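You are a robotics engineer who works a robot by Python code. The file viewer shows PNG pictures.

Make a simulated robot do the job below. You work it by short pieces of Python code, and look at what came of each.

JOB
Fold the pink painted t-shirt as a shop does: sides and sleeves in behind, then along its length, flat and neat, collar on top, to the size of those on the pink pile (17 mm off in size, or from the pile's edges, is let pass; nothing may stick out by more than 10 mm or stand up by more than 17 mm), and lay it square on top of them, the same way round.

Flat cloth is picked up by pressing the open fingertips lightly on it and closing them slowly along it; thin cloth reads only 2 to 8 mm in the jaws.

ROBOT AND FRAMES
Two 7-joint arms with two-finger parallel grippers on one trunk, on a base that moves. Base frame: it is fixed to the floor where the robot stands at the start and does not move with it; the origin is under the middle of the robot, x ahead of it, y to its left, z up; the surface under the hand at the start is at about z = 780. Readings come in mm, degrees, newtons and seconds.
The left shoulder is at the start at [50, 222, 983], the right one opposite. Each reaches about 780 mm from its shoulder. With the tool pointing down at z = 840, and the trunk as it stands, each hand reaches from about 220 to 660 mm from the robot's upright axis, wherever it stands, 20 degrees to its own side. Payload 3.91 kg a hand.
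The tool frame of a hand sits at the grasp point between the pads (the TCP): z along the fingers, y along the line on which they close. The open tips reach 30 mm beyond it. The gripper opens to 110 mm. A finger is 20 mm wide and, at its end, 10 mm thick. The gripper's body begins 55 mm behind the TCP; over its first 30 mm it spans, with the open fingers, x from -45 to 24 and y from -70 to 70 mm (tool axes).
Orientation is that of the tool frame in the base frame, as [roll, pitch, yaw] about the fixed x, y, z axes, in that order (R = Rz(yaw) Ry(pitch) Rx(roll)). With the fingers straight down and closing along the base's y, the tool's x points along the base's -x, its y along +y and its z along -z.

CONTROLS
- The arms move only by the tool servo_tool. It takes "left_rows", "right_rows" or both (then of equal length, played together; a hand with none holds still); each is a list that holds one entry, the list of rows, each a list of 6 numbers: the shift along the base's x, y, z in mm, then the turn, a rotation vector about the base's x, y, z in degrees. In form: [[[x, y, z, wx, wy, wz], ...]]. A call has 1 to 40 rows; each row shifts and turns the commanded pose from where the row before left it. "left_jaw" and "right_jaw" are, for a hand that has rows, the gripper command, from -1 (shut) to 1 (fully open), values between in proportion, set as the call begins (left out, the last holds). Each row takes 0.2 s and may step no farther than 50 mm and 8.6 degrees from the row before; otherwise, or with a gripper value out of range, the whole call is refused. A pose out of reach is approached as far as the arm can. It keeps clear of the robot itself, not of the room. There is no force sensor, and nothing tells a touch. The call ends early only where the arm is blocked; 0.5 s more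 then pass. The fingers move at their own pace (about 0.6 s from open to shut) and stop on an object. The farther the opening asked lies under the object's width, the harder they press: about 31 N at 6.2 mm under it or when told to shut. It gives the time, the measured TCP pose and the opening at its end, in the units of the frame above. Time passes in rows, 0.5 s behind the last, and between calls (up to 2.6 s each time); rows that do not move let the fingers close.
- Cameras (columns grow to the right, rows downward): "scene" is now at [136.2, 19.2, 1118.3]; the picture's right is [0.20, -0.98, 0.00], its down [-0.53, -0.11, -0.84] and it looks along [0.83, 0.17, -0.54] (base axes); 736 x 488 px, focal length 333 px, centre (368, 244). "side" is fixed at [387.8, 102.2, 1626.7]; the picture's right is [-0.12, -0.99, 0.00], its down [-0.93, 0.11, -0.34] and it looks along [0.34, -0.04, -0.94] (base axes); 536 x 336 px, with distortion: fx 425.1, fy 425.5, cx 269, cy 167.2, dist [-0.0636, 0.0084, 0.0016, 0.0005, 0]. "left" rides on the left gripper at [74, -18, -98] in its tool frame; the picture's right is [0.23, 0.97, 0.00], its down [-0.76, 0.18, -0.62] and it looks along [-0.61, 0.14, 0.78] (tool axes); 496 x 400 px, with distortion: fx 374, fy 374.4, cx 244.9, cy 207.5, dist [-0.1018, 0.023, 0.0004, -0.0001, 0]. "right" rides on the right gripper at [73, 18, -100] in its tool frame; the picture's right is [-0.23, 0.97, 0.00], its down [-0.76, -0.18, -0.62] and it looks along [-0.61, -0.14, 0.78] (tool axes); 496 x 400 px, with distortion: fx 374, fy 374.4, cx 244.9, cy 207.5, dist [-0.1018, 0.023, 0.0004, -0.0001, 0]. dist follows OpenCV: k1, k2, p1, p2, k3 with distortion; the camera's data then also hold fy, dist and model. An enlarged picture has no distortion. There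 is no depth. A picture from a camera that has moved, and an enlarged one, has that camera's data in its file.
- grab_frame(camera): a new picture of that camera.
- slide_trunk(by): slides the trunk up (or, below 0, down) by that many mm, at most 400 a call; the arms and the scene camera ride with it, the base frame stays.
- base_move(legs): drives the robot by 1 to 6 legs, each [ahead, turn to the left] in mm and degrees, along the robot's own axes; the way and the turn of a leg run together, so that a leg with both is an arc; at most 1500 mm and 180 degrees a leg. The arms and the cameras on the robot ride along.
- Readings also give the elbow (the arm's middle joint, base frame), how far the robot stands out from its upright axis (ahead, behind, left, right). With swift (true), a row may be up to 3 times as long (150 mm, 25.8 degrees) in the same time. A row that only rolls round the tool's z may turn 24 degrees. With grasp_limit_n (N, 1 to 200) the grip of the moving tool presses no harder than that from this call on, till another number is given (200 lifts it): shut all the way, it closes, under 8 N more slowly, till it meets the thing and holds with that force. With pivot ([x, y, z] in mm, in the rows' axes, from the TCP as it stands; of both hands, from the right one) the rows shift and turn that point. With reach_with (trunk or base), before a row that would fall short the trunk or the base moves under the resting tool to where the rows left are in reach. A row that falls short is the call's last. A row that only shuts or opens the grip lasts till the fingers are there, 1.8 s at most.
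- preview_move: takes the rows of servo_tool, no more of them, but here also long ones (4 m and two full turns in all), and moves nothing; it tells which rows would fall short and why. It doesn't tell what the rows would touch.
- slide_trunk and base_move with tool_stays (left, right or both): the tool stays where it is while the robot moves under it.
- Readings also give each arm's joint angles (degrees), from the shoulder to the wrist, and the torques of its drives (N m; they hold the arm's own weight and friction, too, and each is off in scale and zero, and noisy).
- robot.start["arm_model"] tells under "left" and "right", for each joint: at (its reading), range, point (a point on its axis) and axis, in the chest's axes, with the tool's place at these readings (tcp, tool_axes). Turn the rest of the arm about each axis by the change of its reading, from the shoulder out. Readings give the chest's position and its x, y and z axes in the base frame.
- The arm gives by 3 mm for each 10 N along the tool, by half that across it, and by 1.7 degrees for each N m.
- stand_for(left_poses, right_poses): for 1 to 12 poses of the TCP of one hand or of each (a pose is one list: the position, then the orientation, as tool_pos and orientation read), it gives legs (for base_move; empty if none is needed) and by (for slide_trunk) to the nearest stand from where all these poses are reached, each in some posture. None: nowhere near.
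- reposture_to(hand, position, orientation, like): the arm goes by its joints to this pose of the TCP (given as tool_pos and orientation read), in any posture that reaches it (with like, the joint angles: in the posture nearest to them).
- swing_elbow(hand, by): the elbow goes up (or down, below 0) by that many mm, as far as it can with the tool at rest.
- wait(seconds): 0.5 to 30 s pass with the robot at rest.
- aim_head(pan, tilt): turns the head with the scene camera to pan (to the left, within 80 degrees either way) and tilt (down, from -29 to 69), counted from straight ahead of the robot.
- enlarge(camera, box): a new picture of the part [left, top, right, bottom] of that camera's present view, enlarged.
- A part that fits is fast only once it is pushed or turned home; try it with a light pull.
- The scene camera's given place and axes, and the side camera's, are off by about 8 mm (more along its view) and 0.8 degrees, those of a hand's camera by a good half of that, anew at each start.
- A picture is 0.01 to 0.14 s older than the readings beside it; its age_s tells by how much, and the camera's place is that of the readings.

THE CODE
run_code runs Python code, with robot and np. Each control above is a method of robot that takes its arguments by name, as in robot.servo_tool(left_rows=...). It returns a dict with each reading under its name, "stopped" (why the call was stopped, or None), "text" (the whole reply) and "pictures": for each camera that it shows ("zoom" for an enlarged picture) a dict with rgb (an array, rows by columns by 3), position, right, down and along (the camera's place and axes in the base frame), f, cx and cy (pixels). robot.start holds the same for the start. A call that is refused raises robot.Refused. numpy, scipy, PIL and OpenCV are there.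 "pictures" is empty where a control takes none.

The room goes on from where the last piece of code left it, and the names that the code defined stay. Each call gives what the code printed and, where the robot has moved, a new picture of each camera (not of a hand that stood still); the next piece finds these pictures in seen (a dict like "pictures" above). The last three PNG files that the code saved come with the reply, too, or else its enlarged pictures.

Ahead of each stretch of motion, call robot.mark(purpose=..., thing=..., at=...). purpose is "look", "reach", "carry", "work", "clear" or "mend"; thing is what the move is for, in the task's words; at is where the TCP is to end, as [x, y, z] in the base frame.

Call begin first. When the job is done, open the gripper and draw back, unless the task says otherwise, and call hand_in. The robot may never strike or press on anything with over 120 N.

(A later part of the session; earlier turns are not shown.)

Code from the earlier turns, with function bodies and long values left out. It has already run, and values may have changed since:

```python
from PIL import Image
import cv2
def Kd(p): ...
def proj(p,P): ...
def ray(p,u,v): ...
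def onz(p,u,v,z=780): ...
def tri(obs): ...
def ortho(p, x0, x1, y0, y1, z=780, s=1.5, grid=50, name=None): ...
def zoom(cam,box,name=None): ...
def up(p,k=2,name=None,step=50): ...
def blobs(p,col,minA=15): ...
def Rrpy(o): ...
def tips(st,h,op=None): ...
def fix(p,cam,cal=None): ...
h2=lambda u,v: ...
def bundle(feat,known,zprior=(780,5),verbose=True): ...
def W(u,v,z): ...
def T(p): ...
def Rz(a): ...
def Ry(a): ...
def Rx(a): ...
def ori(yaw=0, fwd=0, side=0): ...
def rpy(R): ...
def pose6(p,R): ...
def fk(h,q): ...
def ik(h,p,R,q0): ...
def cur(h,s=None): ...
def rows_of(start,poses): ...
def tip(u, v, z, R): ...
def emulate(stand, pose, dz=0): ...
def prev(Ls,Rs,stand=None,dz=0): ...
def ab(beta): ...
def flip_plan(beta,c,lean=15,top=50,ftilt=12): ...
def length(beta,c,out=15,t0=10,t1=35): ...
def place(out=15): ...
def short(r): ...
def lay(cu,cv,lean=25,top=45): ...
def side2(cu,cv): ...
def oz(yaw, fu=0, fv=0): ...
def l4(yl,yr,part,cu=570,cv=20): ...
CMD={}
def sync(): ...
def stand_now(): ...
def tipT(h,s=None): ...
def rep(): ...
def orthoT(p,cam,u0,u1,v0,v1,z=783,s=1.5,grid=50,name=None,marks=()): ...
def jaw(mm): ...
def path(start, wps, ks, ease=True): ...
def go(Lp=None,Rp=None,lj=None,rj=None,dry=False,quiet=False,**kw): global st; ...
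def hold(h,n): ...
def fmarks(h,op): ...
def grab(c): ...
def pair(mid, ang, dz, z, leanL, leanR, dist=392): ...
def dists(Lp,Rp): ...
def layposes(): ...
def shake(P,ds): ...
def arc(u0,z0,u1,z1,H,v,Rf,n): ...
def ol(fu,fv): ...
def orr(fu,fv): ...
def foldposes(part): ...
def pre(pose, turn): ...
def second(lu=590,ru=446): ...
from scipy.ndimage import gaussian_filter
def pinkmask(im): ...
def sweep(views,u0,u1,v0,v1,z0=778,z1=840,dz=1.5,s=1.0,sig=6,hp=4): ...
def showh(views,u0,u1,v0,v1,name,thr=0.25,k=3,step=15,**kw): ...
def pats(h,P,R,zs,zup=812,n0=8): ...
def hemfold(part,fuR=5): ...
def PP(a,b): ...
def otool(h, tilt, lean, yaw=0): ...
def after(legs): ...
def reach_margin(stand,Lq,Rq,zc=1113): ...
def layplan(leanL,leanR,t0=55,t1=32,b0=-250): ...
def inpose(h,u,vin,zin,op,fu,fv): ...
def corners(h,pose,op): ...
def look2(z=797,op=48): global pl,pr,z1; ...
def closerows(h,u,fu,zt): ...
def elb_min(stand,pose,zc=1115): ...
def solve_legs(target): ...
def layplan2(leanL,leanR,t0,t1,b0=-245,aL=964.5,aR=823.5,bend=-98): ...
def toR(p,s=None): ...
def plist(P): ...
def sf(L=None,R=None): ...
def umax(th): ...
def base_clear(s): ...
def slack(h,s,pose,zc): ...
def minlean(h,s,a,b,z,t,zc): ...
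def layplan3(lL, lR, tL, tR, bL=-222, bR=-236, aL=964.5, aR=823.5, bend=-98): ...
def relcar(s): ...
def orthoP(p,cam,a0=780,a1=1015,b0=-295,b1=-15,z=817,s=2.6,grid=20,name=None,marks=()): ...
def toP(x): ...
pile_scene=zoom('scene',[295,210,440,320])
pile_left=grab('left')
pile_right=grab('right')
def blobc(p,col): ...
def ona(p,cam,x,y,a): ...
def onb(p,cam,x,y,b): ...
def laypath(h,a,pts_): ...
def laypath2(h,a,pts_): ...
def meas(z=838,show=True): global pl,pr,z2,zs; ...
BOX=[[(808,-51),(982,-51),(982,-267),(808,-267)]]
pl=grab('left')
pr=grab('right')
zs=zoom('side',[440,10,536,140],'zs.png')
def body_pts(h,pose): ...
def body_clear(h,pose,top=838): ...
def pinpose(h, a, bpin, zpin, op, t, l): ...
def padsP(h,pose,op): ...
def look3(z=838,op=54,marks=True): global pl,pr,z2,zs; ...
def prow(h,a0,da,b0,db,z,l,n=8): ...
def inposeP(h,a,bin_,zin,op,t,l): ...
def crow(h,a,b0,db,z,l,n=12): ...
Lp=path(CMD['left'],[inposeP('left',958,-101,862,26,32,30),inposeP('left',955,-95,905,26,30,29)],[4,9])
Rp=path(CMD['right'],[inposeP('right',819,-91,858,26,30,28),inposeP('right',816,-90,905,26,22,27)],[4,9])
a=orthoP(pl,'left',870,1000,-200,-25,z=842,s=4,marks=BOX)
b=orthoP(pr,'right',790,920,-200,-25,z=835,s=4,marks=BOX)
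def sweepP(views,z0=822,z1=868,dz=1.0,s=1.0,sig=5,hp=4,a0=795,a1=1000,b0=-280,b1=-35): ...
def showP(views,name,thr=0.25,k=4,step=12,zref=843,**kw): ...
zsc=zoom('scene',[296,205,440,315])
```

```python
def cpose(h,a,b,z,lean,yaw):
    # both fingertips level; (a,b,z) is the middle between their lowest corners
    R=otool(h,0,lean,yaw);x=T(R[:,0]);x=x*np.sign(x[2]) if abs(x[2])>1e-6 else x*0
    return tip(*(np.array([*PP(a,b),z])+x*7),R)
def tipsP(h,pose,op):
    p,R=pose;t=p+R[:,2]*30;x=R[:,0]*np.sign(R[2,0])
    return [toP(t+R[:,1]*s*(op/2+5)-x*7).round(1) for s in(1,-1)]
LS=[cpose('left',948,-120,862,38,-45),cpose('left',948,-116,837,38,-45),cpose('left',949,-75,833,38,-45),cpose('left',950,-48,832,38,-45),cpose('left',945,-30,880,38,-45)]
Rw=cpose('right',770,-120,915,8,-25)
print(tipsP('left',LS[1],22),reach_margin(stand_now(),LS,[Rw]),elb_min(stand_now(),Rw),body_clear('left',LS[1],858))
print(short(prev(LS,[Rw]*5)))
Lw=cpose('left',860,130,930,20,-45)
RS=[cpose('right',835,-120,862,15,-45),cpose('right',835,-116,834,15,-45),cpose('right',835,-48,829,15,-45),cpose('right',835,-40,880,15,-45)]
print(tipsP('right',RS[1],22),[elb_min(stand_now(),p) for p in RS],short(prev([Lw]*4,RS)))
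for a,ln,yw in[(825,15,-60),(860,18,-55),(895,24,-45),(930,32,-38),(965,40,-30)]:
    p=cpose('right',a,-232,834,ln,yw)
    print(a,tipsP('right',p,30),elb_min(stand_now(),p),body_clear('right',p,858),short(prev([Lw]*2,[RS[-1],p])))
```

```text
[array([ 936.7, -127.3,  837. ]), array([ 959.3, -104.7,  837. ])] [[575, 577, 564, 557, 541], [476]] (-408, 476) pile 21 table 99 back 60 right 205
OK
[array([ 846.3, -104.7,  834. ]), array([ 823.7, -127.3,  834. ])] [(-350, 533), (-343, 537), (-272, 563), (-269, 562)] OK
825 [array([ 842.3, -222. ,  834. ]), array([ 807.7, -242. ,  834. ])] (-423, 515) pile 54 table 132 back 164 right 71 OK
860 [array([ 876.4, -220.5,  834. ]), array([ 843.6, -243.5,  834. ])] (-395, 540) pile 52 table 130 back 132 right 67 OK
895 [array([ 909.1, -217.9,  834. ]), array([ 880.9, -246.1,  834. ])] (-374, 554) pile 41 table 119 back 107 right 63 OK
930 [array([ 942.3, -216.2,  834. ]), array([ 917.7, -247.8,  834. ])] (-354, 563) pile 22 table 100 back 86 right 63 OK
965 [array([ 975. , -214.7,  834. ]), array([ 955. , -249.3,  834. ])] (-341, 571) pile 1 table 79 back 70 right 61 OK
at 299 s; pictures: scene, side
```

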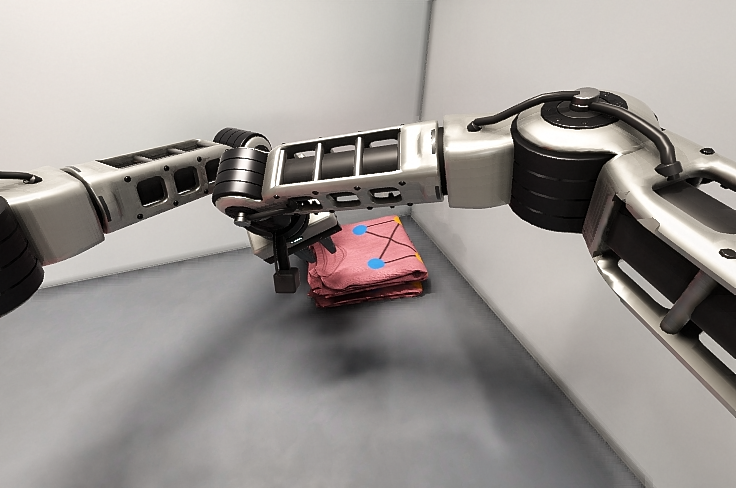

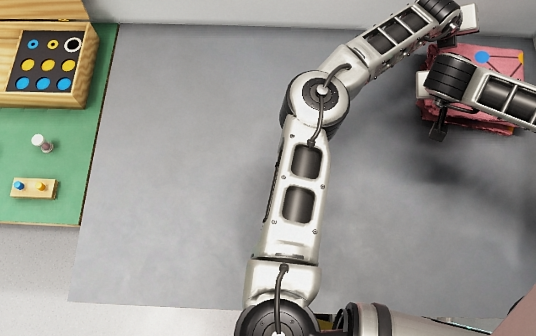

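```python
Rw=tip(*PP(785,-75),915,otool('right',14,24,-10))
Lp=path(CMD['left'],[LS[0],LS[1]],[8,12],ease=False);Lp+=path(Lp[-1],[LS[2],LS[3]],[6,10],ease=False);Lp+=path(Lp[-1],[cpose('left',948,-35,850,38,-45),cpose('left',930,0,900,34,-45)],[2,6],ease=False)
Rp=path(CMD['right'],[Rw],[6]);Rp+=[Rp[-1]]*(len(Lp)-len(Rp))
print(elb_min(stand_now(),Rw))
robot.mark(purpose='work',thing='far shoulder of the pink t-shirt, smoothing it flat',at=LS[3][0].round().tolist())
if go(Lp,Rp,lj=20,rj=20):
    meas(842);zl=zoom('left',[60,40,400,300],'zl.png')
```

```text
(-345, 475)
preview: left hand would fall short: row 9, 10, 11, 12 (row 9: the arm would meet the other arm; short by 6.0 mm and 0.0 degrees
at 299 s; pictures: scene, side
```

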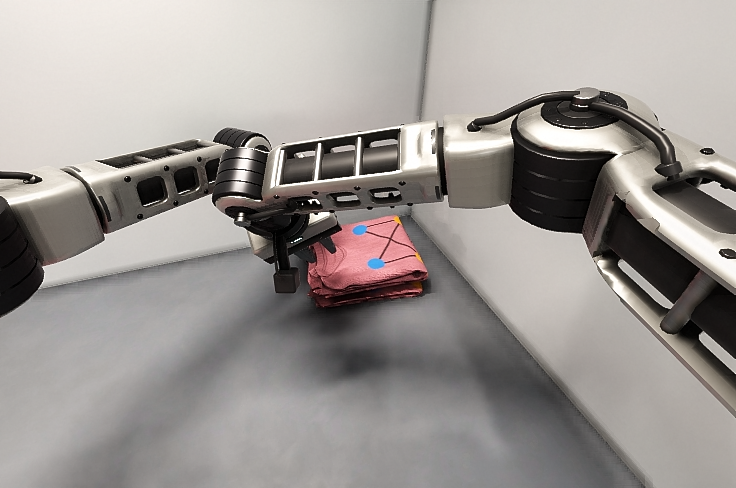

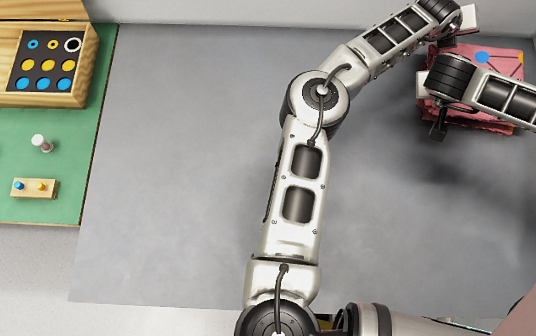

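```python
Rw=tip(*PP(752,-72),910,otool('right',16,20,-15))
Rp=path(CMD['right'],[Rw],[6]);Rp+=[Rp[-1]]*(len(Lp)-len(Rp))
print(elb_min(stand_now(),Rw))
robot.mark(purpose='work',thing='far shoulder of the pink t-shirt, smoothing it flat',at=LS[3][0].round().tolist())
if elb_min(stand_now(),Rw)[0]>-380 and go(Lp,Rp,lj=20,rj=20):
    meas(842);zl=zoom('left',[60,40,400,300],'zl.png')
```

```text
(-336, 472)
preview: left hand would fall short: row 11, 12 (row 11: the arm would meet the other arm; short by 7.0 mm and 0.0 degrees
at 299 s; pictures: scene, side
```

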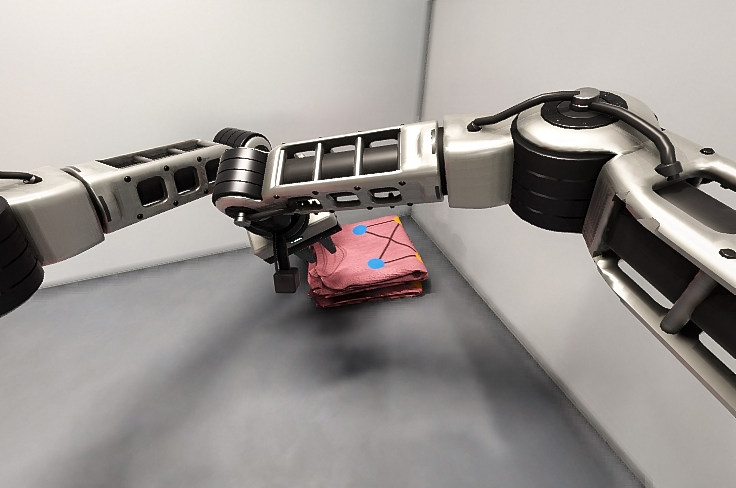

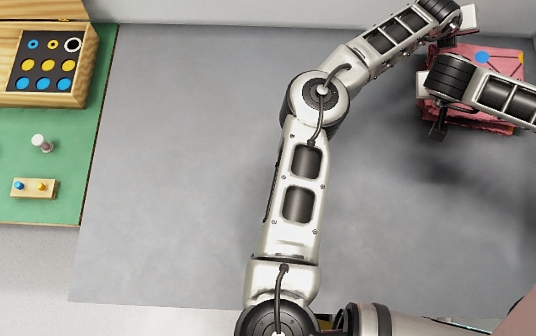

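```python
for a,b,z,ln,yw in[(835,-225,890,24,-60),(850,-225,890,22,-50),(865,-228,890,22,-45),(880,-228,890,22,-40),(820,-190,900,18,-50),(810,-150,900,12,-40)]:
    Rw=cpose('right',a,b,z,ln,yw)
    Rp=path(CMD['right'],[Rw],[9]);Rp+=[Rp[-1]]*(len(Lp)-len(Rp))
    print(a,b,ln,yw,elb_min(stand_now(),Rw),min(elb_min(stand_now(),p)[0] for p in Rp),short(prev(Lp,Rp))[:150])
```

```text
835 -225 24 -60 (-409, 510) -409 OK
850 -225 22 -50 (-412, 515) -412 OK
865 -228 22 -45 (-408, 524) -408 OK
880 -228 22 -40 (-401, 533) -401 OK
820 -190 18 -50 (-412, 498) -412 OK
810 -150 12 -40 (-399, 502) -399 OK
at 299 s; pictures: scene, side
```

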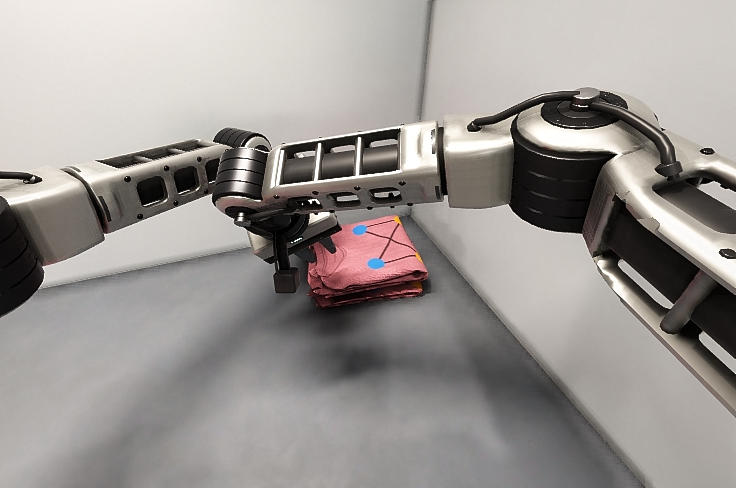

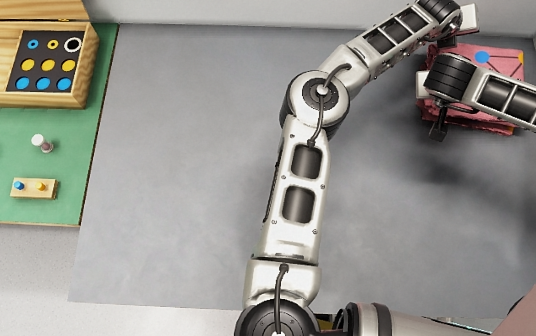

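```python
res=[]
for a in (790,815,840,865):
  for b in (-110,-135,-160,-185):
    for ln,yw in((0,-30),(6,-40),(12,-50)):
        Rw=cpose('right',a,b,900,ln,yw);e=elb_min(stand_now(),Rw)
        if e[0]>=-380 and e[1]<575:
            Rp=path(CMD['right'],[Rw],[8]);Rp+=[Rp[-1]]*(len(Lp)-len(Rp))
            s_=short(prev(Lp,Rp));print(a,b,ln,yw,e,min(elb_min(stand_now(),p)[0] for p in Rp),s_[:70])
```

```text
790 -110 0 -30 (-380, 515) -380 left hand would fall short: row 6 (row 6: the arm would meet the other
790 -110 12 -50 (-375, 500) -375 left hand would fall short: row 6 (row 6: the arm would meet the other
815 -110 0 -30 (-357, 540) -357 left hand would fall short: row 5 (row 5: the arm would meet the other
815 -110 6 -40 (-361, 530) -361 left hand would fall short: row 5 (row 5: the arm would meet the other
815 -110 12 -50 (-356, 524) -356 left hand would fall short: row 5 (row 5: the arm would meet the other
815 -135 0 -30 (-377, 534) -377 left hand would fall short: row 5 (row 5: the arm would meet the other
815 -135 12 -50 (-377, 517) -377 right hand would fall short: row 5 (row 5: the arm would meet the othe
840 -110 0 -30 (-325, 564) -330 left hand would fall short: row 4, 5 (row 4: the arm would meet the ot
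840 -110 6 -40 (-334, 555) -334 left hand would fall short: row 4, 5 (row 4: the arm would meet the ot
840 -110 12 -50 (-331, 548) -331 OK
840 -135 0 -30 (-347, 558) -347 left hand would fall short: row 4, 5 (row 4: the arm would meet the ot
840 -135 6 -40 (-355, 548) -355 left hand would fall short: row 4, 5 (row 4: the arm would meet the ot
840 -135 12 -50 (-353, 541) -353 left hand would fall short: row 4, 5 (row 4: the arm would meet the ot
840 -160 0 -30 (-367, 554) -367 left hand would fall short: row 4, 5 (row 4: the arm would meet the ot
840 -160 6 -40 (-375, 543) -375 left hand would fall short: row 5 (row 5: the arm would meet the other
840 -160 12 -50 (-374, 535) -374 left hand would fall short: row 4 (row 4: the arm would meet the other
865 -110 12 -50 (-294, 572) -327 left hand would fall short: row 3, 4 (row 3: the arm would meet the ot
865 -135 6 -40 (-316, 573) -330 left hand would fall short: row 4 (row 4: the arm would meet the other
865 -135 12 -50 (-321, 565) -329 right hand would fall short: row 4 (row 4: the arm would meet the othe
865 -160 6 -40 (-339, 568) -343 left hand would fall short: row 4, 5 (row 4: the arm would meet the ot
865 -160 12 -50 (-343, 559) -343 left hand would fall short: row 4 (row 4: the arm would meet the other
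865 -185 6 -40 (-359, 564) -360 left hand would fall short: row 4, 5 (row 4: the arm would meet the ot
865 -185 12 -50 (-363, 555) -363 left hand would fall short: row 4 (row 4: the arm would meet the other
at 299 s; pictures: scene, side
```

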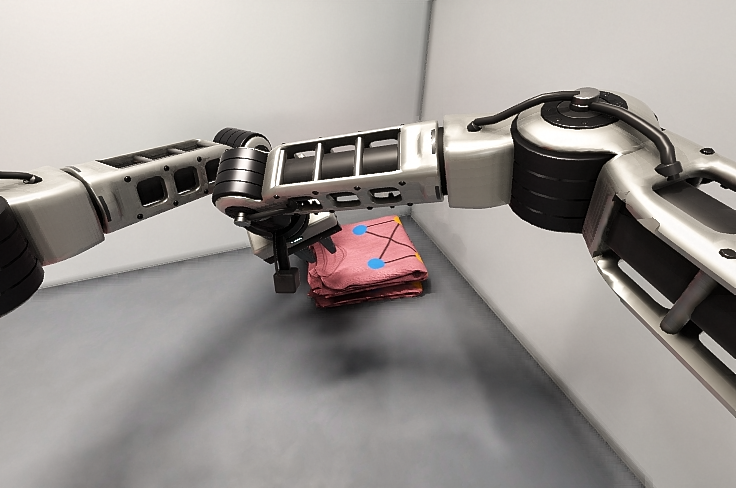

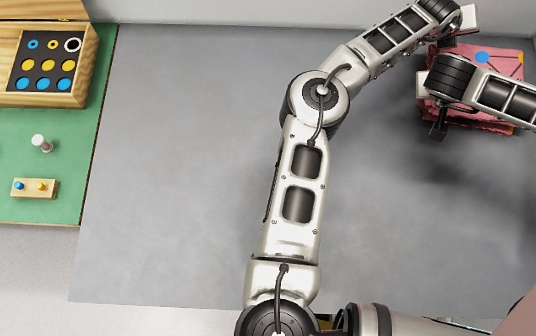

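```python
def spose(h,a,b,z,t,l,yaw=0,op=2):
    # (a,b,z): the lowest corner of the closed fingertips
    R=otool(h,t,l,yaw);x=T(R[:,0]);y=T(R[:,1]);x=x*np.sign(x[2]);y=y*np.sign(y[2])
    return tip(*(np.array([*PP(a,b),z])+x*7*min(abs(l)/15,1)+y*(op/2+7)*min(abs(t)/10,1)),R)
def stroke(h,a0,a1,zs,l):
    P=path(CMD[h],[spose(h,a0,-104,zs[0]+22,22,l),spose(h,a0,-100,zs[0],20,l)],[7,11],ease=False)
    P+=path(P[-1],[spose(h,(a0+a1)/2,-75,zs[1],16,l),spose(h,a1,-50,zs[2],14,l)],[5,10],ease=False)
    P+=path(P[-1],[spose(h,a1,-44,zs[2]+16,14,l),spose(h,a1-4,-30,890,16,l)],[2,6],ease=False)
    return P
Lp=stroke('left',950,952,(837,834,831),32);Rp=stroke('right',822,822,(832.5,830,827),31)
print(min(elb_min(stand_now(),p)[0] for p in Rp))
robot.mark(purpose='work',thing='shoulders of the pink t-shirt, smoothing them flat',at=Rp[20][0].round().tolist())
if go(Lp,Rp,lj=2,rj=2):
    meas(842)
    a=orthoP(pl,'left',870,1000,-200,-25,z=838,s=4,marks=BOX);b=orthoP(pr,'right',790,920,-200,-25,z=835,s=4,marks=BOX)
    Image.fromarray(np.concatenate([a,b],1)).save('h.png');z3=zoom('scene',[296,225,440,315],'z3.png')
```

```text
-364
t 304.7 stopped None stand [257.6 -53.1 -12. ] chest z 1114.0
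left tip [ 943.4 -152.7  896.1] err [ 1.  -0.1  0.3] open 0.0 q [94.2, 10.6, -108.6, 53.9, -93.9, 46.2, 59.6] elbow [ 649.  127. 1129.]
right tip [ 813.  -136.5  895.9] err [-0.5  0.2  0.2] open 0.0 q [95.2, -2.5, -104.6, 73.0, -115.5, 81.3, -109.2] elbow [ 555. -310. 1136.]
scene blue [[956.6, -157.9, 842.0], [842.9, -163.8, 842.0]]
side blue [[955.5, -156.9, 842.0]]
left blue [[950.4, -161.4, 842.0]]
right blue [[843.9, -172.7, 842.0], [959.2, -161.4, 842.0]]
at 305 s; pictures: scene, right, left, side, o.png, h.png, z3.png
```

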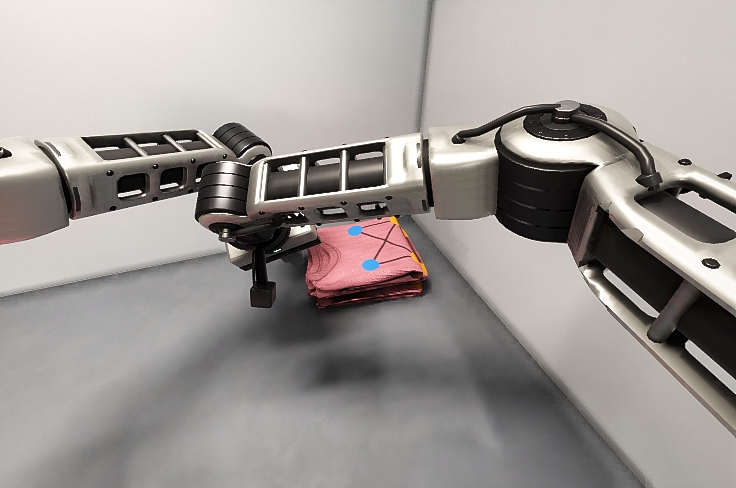

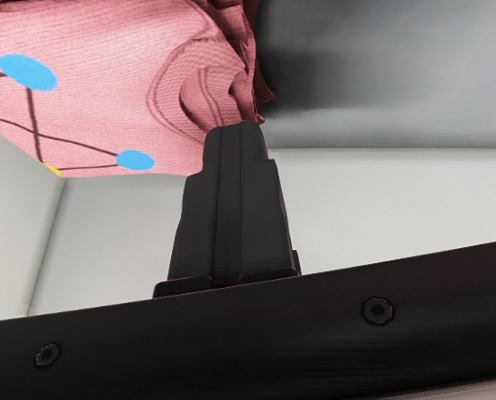

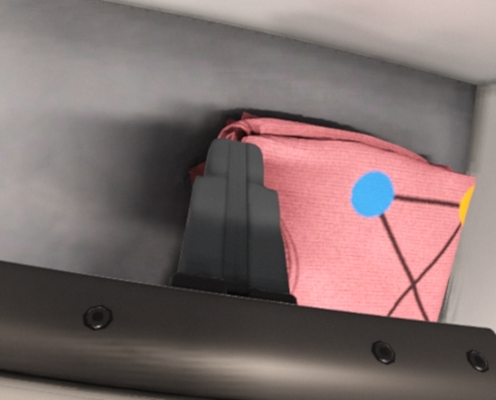

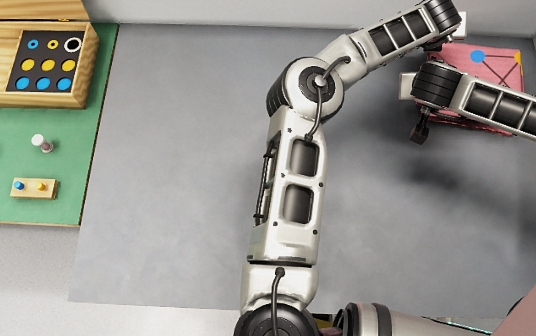

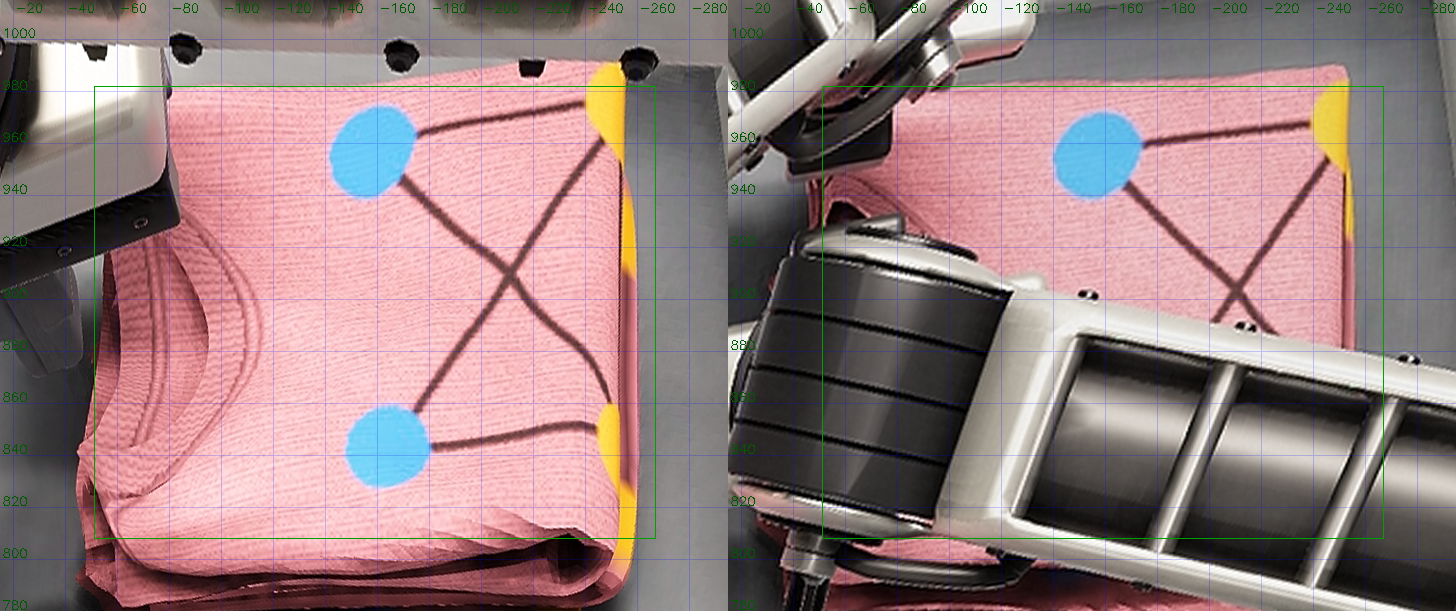

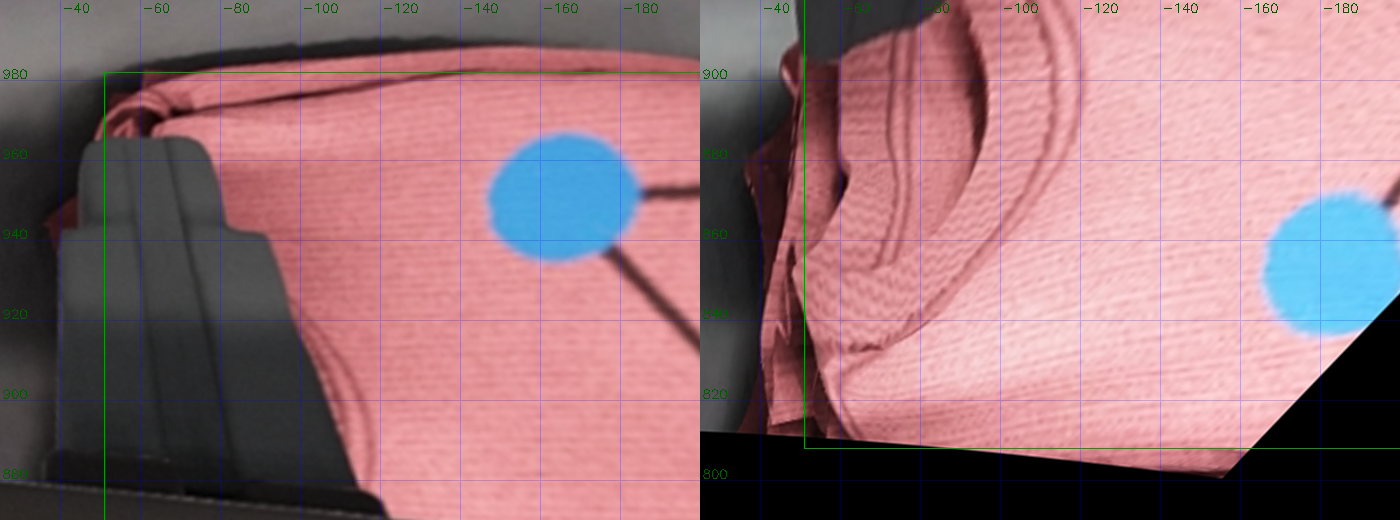

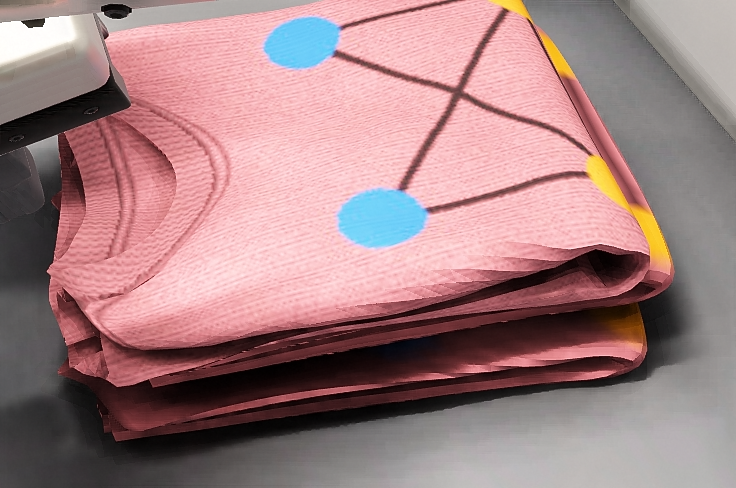

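```python
PATS=[(835,-237,30,-78),(890,-232,32,-58),(922,-230,34,-45),(948,-229,37,-38),(972,-229,41,-30)]
for a,b,ln,yw in PATS:
    p=cpose('right',a,b,836,ln,yw);q=cpose('right',a,b,866,ln,yw)
    print(tipsP('right',p,24),elb_min(stand_now(),p),elb_min(stand_now(),q),body_clear('right',p,852))
def patrows(start,P,z,zup=864,n0=10,slide=(0,0)):
    out=[];s=start
    for i,(a,b,ln,yw) in enumerate(P):
        k=n0 if i==0 else 4
        seg=path(s,[cpose('right',a,b,zup,ln,yw),cpose('right',a+slide[0],b+slide[1],z,ln,yw)],[k,k+3],ease=False);seg+=[seg[-1]]*2
        seg+=path(seg[-1],[cpose('right',a+slide[0],b+slide[1],zup-3,ln,yw)],[2],ease=False);out+=seg;s=seg[-1]
    return out
Lw=tip(840,110,960,otool('left',14,20))
Rp=hold('right',2)+patrows(CMD['right'],PATS[:2],836,n0=13,slide=(0,-2))
Lp=path(CMD['left'],[Lw],[13]);Lp+=[Lp[-1]]*(len(Rp)-len(Lp))
print(len(Rp),min(elb_min(stand_now(),p)[0] for p in Rp));go(Lp,Rp,dry=True)
print(short(prev([Lw]*5,[cpose('right',a,b,836,ln,yw) for a,b,ln,yw in PATS])))
```

```text
[array([ 851.6, -233.5,  836. ]), array([ 818.4, -240.5,  836. ])] (-372, 539) (-376, 535) pile 35 table 107 back 161 right 110
[array([ 904.4, -223. ,  836. ]), array([ 875.6, -241. ,  836. ])] (-351, 556) (-357, 552) pile 30 table 102 back 112 right 88
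[array([ 934., -218.,  836.]), array([ 910., -242.,  836.])] (-346, 563) (-353, 559) pile 25 table 97 back 90 right 75
[array([ 958.5, -215.6,  836. ]), array([ 937.5, -242.4,  836. ])] (-331, 572) (-340, 567) pile 17 table 89 back 74 right 70
[array([ 980.5, -214.3,  836. ]), array([ 963.5, -243.7,  836. ])] (-327, 576) (-338, 571) pile 6 table 78 back 64 right 64
33 -391
left 33 max step 29.0 1.2
right 33 max step 26.4 6.1
preview: OK
OK
at 305 s; pictures: scene, side
```

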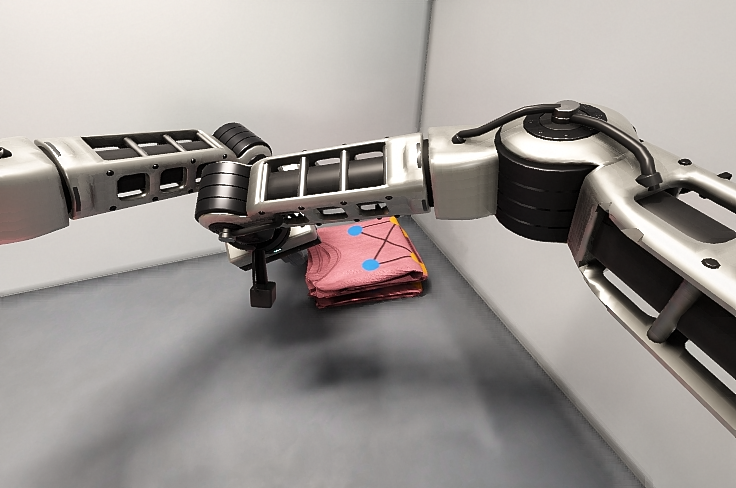

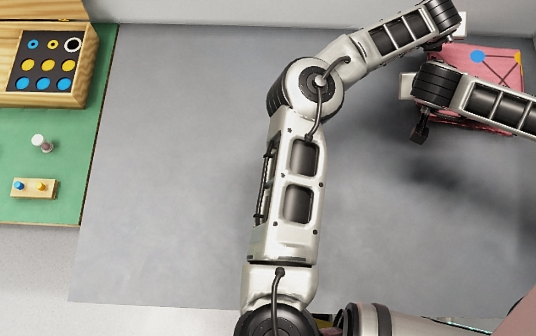

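```python
Rp=hold('right',2)+path(CMD['right'],[cpose('right',850,-135,885,28,-58),cpose('right',*PATS[0][:2],864,*PATS[0][2:])],[8,14],ease=False)
Rp+=patrows(Rp[-1],PATS[:2],836,n0=1,slide=(0,-2))[1:]
Lp=path(CMD['left'],[Lw],[13]);Lp+=[Lp[-1]]*(len(Rp)-len(Lp))
e=min(elb_min(stand_now(),p)[0] for p in Rp);print(len(Rp),e)
robot.mark(purpose='work',thing='fold of the pink t-shirt, patting it flat',at=cpose('right',*PATS[1][:2],836,*PATS[1][2:])[0].round().tolist())
if e>=-384 and go(Lp,Rp,lj=24,rj=24):
    meas(842);z3=zoom('scene',[296,225,440,315],'z3.png')
```

```text
34 -377
t 312.0 stopped None stand [257.6 -53.1 -12. ] chest z 1113.8
left tip [840.5 109.8 959.7] err [ 0.4 -0.2 -0.4] open 23.9 q [110.0, 59.8, -108.1, 95.9, -83.1, 64.2, 42.9] elbow [ 558.  363. 1165.]
right tip [ 857.4 -345.2  864.8] err [0.1 0.9 0.1] open 23.9 q [88.3, 5.9, -102.5, 46.1, -114.5, 82.7, -82.4] elbow [ 548. -354. 1101.]
scene blue [[955.4, -160.0, 842.0], [841.5, -166.6, 842.0]]
side blue [[954.2, -159.1, 842.0], [838.1, -166.6, 842.0]]
left blue []
right blue [[959.0, -175.6, 842.0]]
at 312 s; pictures: scene, right, left, side, o.png, z3.png
```

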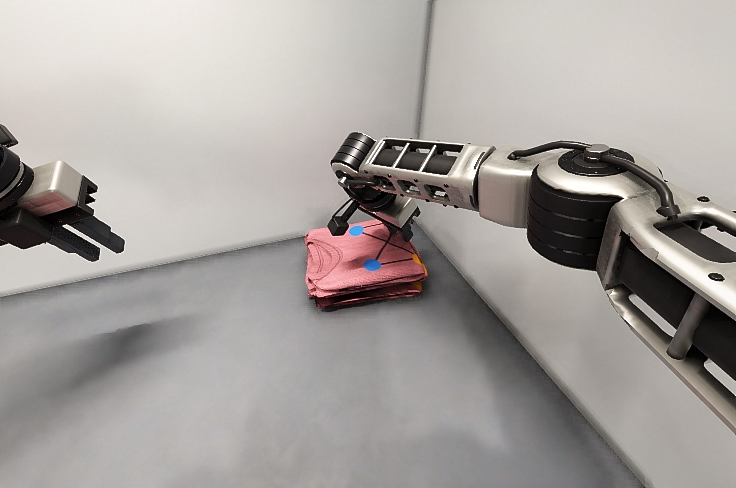

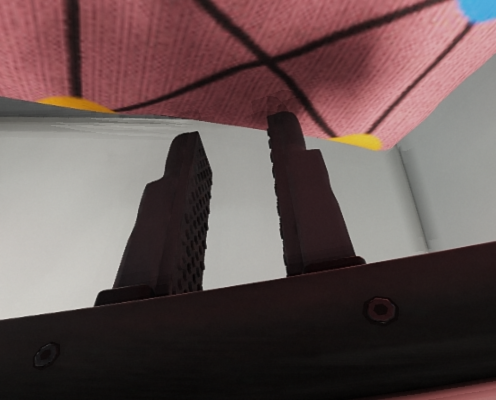

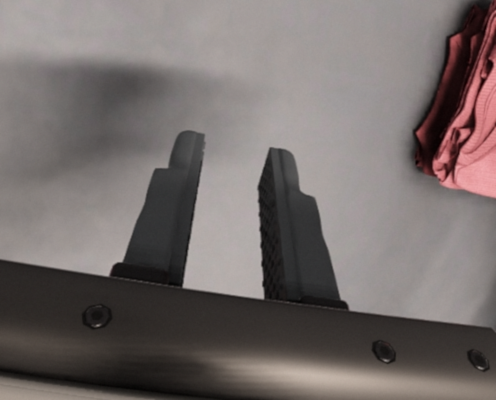

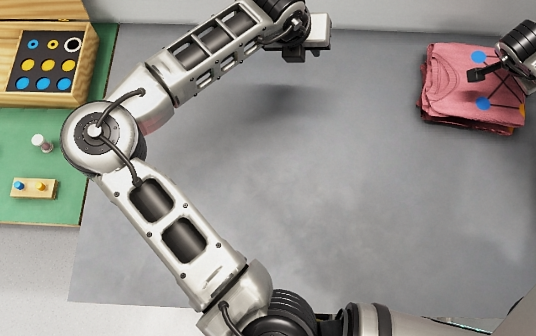

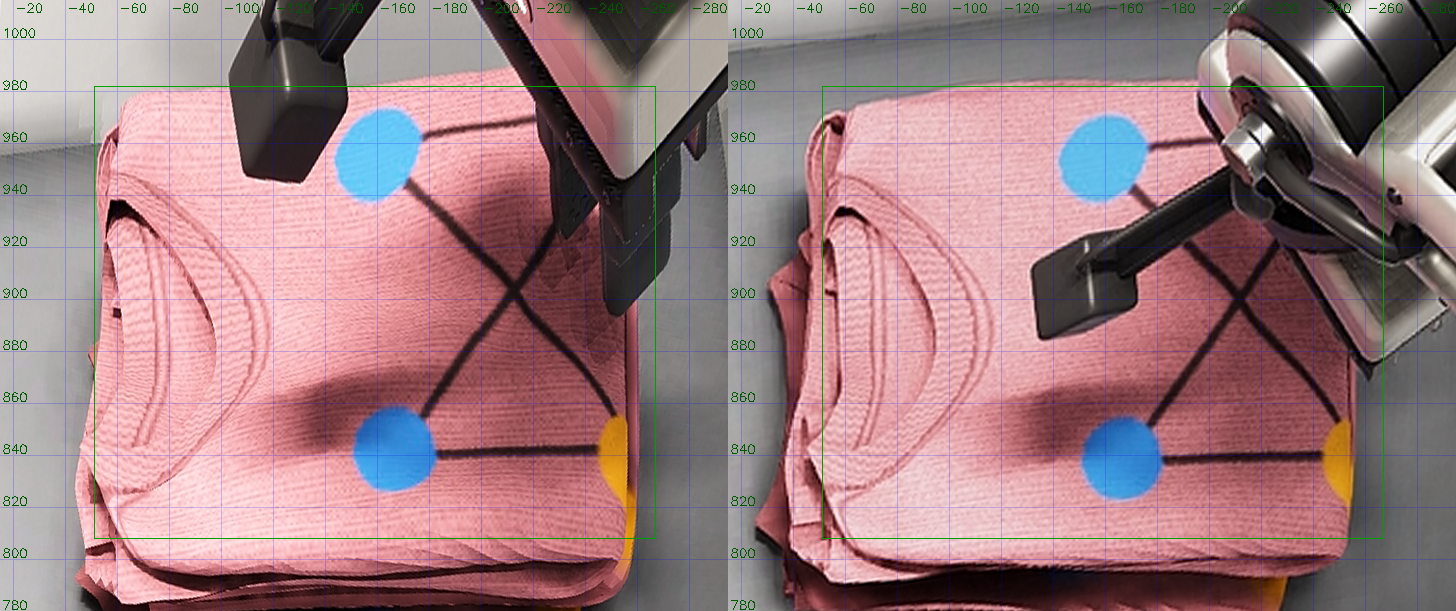

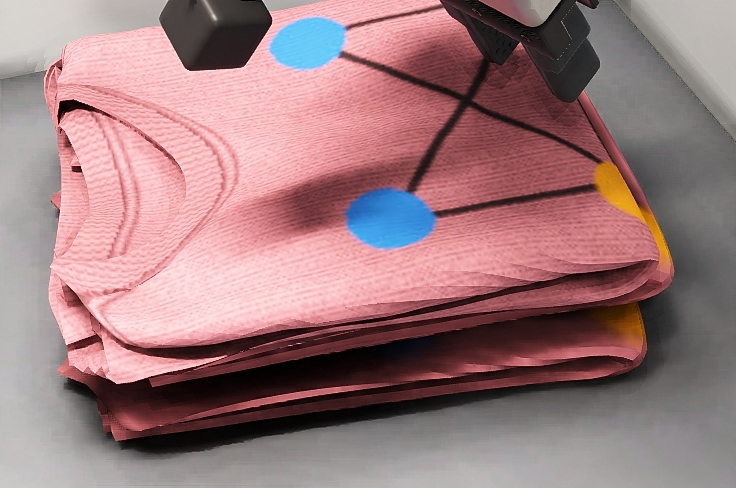

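```python
Rp=patrows(CMD['right'],PATS[2:],836,n0=4,slide=(0,-3))
e=min(elb_min(stand_now(),p)[0] for p in Rp);print(len(Rp),e)
robot.mark(purpose='work',thing='fold of the pink t-shirt, patting it flat',at=cpose('right',*PATS[4][:2],836,*PATS[4][2:])[0].round().tolist())
if e>=-384 and go(None,Rp):
    meas(842);z3=zoom('scene',[296,205,440,315],'z3.png')
    Z,C=showP([(z3,'scene'),(zs,'side'),(pr,'right'),(pl,'left')],'hm.png')
```

```text
33 -354
t 319.0 stopped None stand [257.6 -53.1 -12. ] chest z 1113.8
left tip [840.5 109.9 959.7] err [ 0.4 -0.1 -0.4] open 23.9 q [110.0, 59.8, -108.1, 95.9, -83.1, 64.2, 42.9] elbow [ 558.  363. 1165.]
right tip [ 940.  -351.4  866.1] err [-0.7  0.6  0.5] open 23.9 q [85.9, 2.5, -105.1, 33.8, -118.9, 59.0, -109.0] elbow [ 551. -336. 1087.]
scene blue [[842.4, -167.2, 842.0]]
side blue [[954.8, -160.4, 842.0], [839.1, -167.2, 842.0]]
left blue []
right blue []
at 319 s; pictures: scene, right, side, o.png, z3.png, hm.png
```

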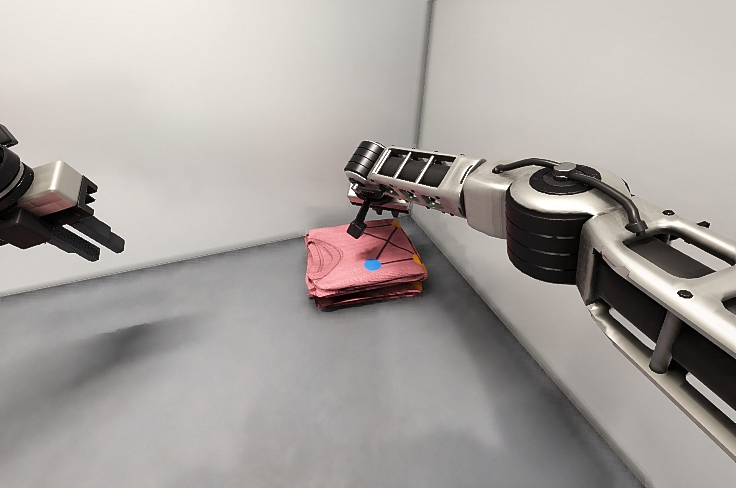

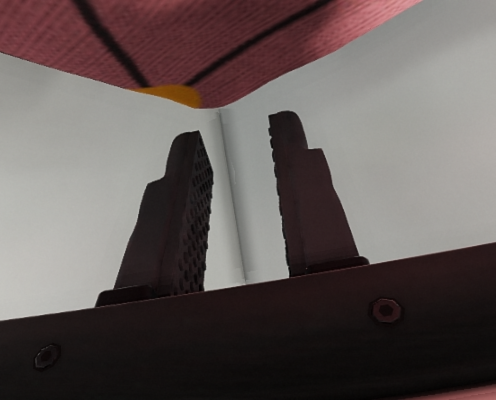

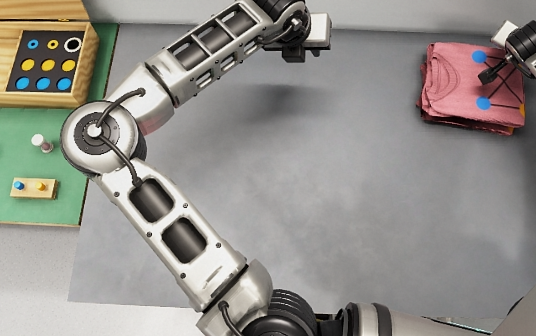

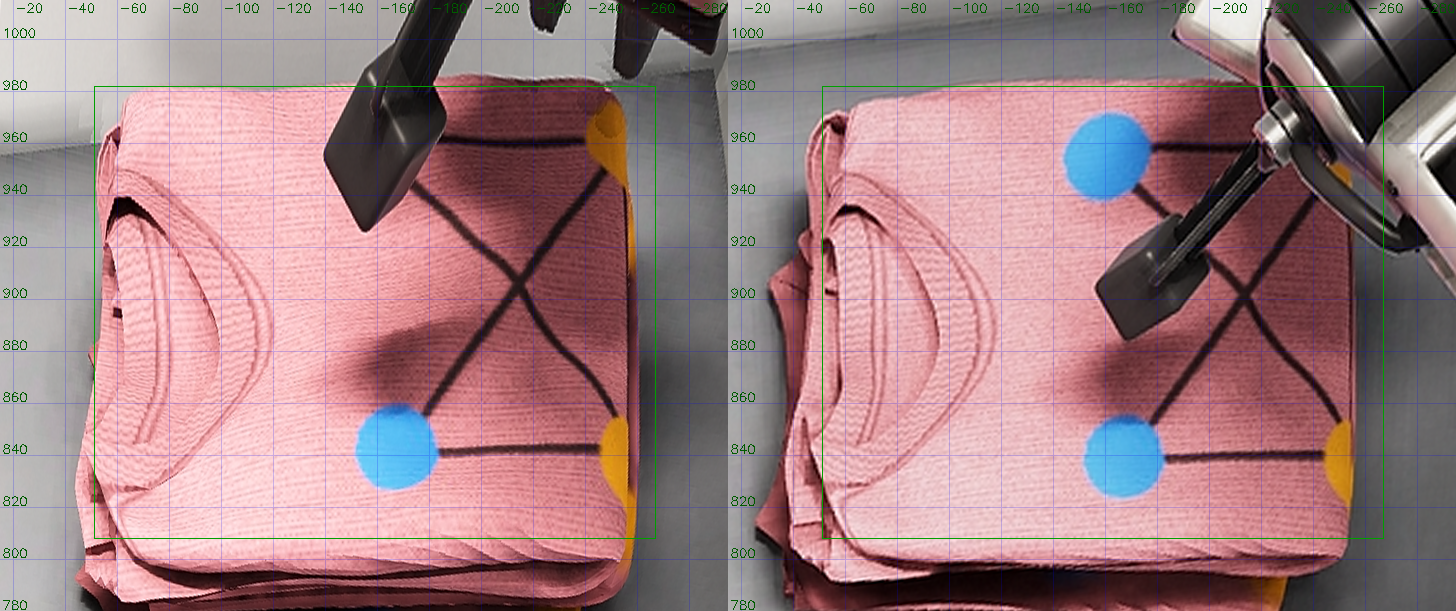

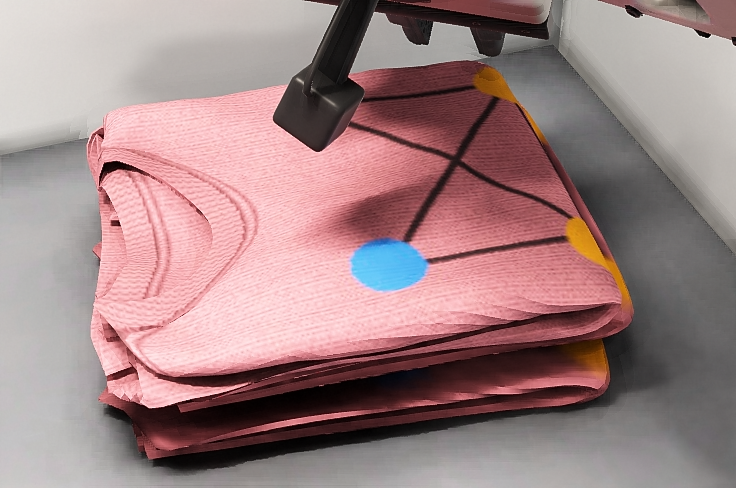

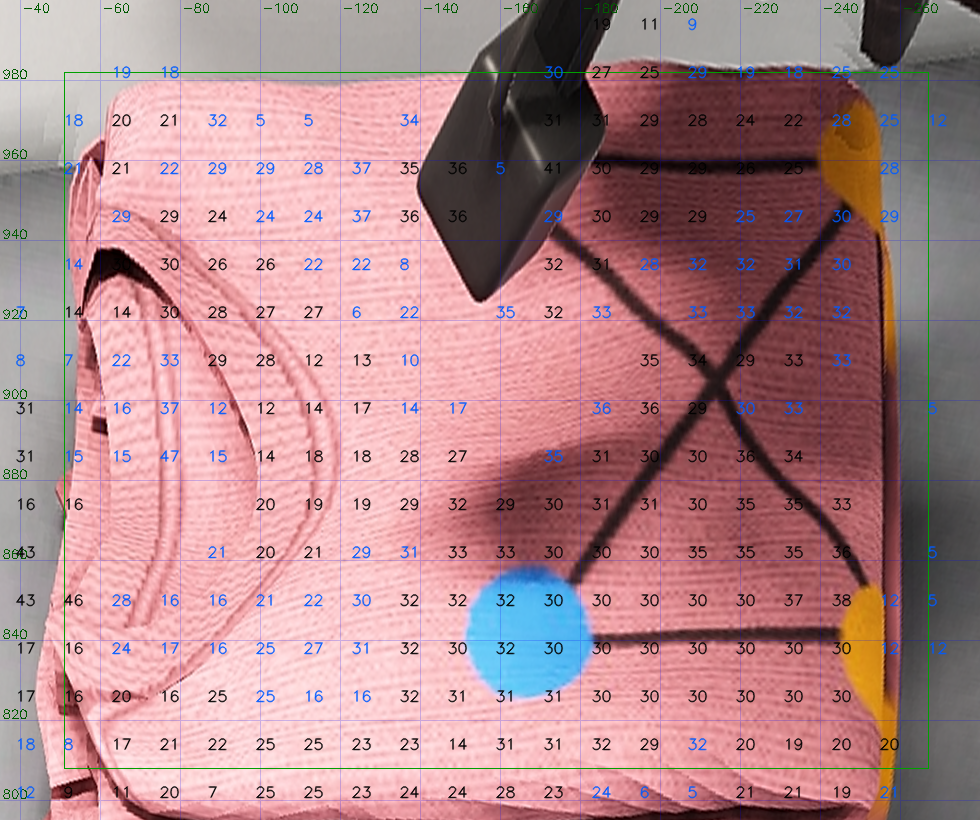

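```python
P2=[(903,-197,30,-45),(872,-226,30,-62),(852,-152,20,-45),(935,-150,35,-28)]
for a,b,ln,yw in P2+[(938,-72,40,-5),(938,-72,42,5)]:
    p=cpose('right',a,b,838,ln,yw)
    print(tipsP('right',p,24),elb_min(stand_now(),p),body_clear('right',p,852),short(prev([],[p]))[:110])
```

```text
[array([ 915., -185.,  838.]), array([ 891., -209.,  838.])] (-343, 557) pile 37 table 109 back 101 right 105 OK
[array([ 887., -218.,  838.]), array([ 857., -234.,  838.])] (-360, 548) pile 37 table 109 back 126 right 97 OK
[array([ 864., -140.,  838.]), array([ 840., -164.,  838.])] (-359, 534) pile 60 table 132 back 135 right 142 OK
[array([ 943., -135.,  838.]), array([ 927., -165.,  838.])] (-314, 565) pile 24 table 96 back 85 right 139 OK
[array([939.5, -55.1, 838. ]), array([936.5, -88.9, 838. ])] (-314, 552) pile 18 table 83 back 107 right 206 OK
[array([936.5, -55.1, 838. ]), array([939.5, -88.9, 838. ])] (-342, 540) pile 15 table 78 back 123 right 202 OK
at 319 s; pictures: scene, side
```

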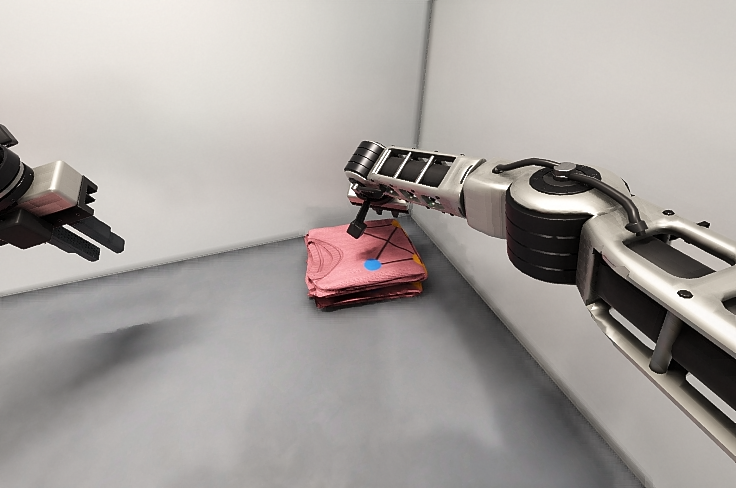

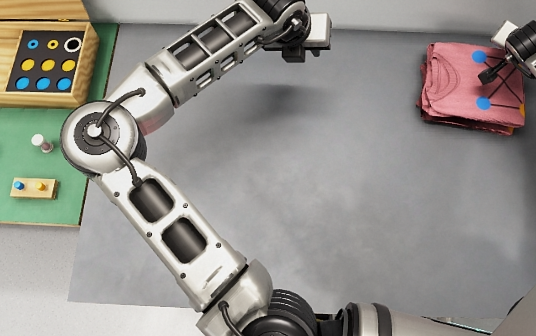

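```python
P2=[(872,-226,30,-58),(903,-195,30,-45),(858,-160,22,-45)]
Rp=patrows(CMD['right'],P2,837,n0=8,slide=(0,-1))
e=min(elb_min(stand_now(),p)[0] for p in Rp);print(len(Rp),e)
robot.mark(purpose='work',thing='top of the pink t-shirt, patting it flat',at=cpose('right',*P2[-1][:2],837,*P2[-1][2:])[0].round().tolist())
if e>=-384 and go(None,Rp):
    Rp=patrows(CMD['right'],[(932,-150,35,-28)],838,n0=5)
    Rp+=path(Rp[-1],[cpose('right',925,-85,915,30,-12)],[6],ease=False)
    e=min(elb_min(stand_now(),p)[0] for p in Rp);print(len(Rp),e)
    if e>=-384 and go(None,Rp):
        meas(842);z3=zoom('scene',[296,205,440,315],'z3.png')
        Z,C=showP([(z3,'scene'),(zs,'side'),(pr,'right')],'hm.png')
```

```text
37 -386
at 319 s; pictures: none, as the robot has not moved
```

```python
P2=[(874,-226,31,-63),(903,-195,30,-48),(858,-160,22,-48)]
Rp=path(CMD['right'],[cpose('right',925,-226,866,35,-50),cpose('right',*P2[0][:2],864,*P2[0][2:])],[4,8],ease=False)
Rp+=patrows(Rp[-1],P2,837,n0=1,slide=(0,-1))[1:]
e=min(elb_min(stand_now(),p)[0] for p in Rp);print(len(Rp),e)
robot.mark(purpose='work',thing='top of the pink t-shirt, patting it flat',at=cpose('right',*P2[-1][:2],837,*P2[-1][2:])[0].round().tolist())
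if e>=-384 and go(None,Rp):
    Rp=patrows(CMD['right'],[(932,-150,35,-28)],838,n0=5)
    Rp+=path(Rp[-1],[cpose('right',925,-85,915,30,-12)],[6],ease=False)
    e=min(elb_min(stand_now(),p)[0] for p in Rp);print(len(Rp),e)
    if e>=-384 and go(None,Rp):
        meas(842);z3=zoom('scene',[296,205,440,315],'z3.png')
        Z,C=showP([(z3,'scene'),(zs,'side'),(pr,'right')],'hm.png')
```

```text
37 -359
t 326.9 stopped None stand [257.6 -53.1 -12. ] chest z 1115.4
left tip [840.5 109.8 959.7] err [ 0.4 -0.2 -0.4] open 23.9 q [109.8, 59.8, -108.2, 95.9, -83.2, 64.0, 42.9] elbow [ 558.  363. 1166.]
right tip [ 835.8 -268.7  863.8] err [0.1 1.  0.2] open 23.9 q [88.0, 6.4, -97.1, 55.1, -109.6, 84.1, -85.6] elbow [ 547. -356. 1103.]
18 -341
t 330.9 stopped None stand [257.6 -53.1 -12. ] chest z 1115.4
left tip [840.4 109.8 959.8] err [ 0.3 -0.2 -0.3] open 23.9 q [109.9, 59.8, -108.2, 95.9, -83.2, 64.0, 42.9] elbow [ 558.  363. 1166.]
right tip [ 912.7 -197.8  919.1] err [-0.8  1.4  0.5] open 23.9 q [91.7, -4.1, -96.4, 41.3, -109.2, 69.4, -122.4] elbow [ 556. -302. 1122.]
scene blue [[954.6, -161.8, 842.0], [841.1, -167.8, 842.0]]
side blue [[954.1, -160.4, 842.0], [838.5, -167.3, 842.0]]
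left blue []
right blue [[953.6, -162.0, 842.0]]
at 331 s; pictures: scene, right, side, o.png, z3.png, hm.png
```

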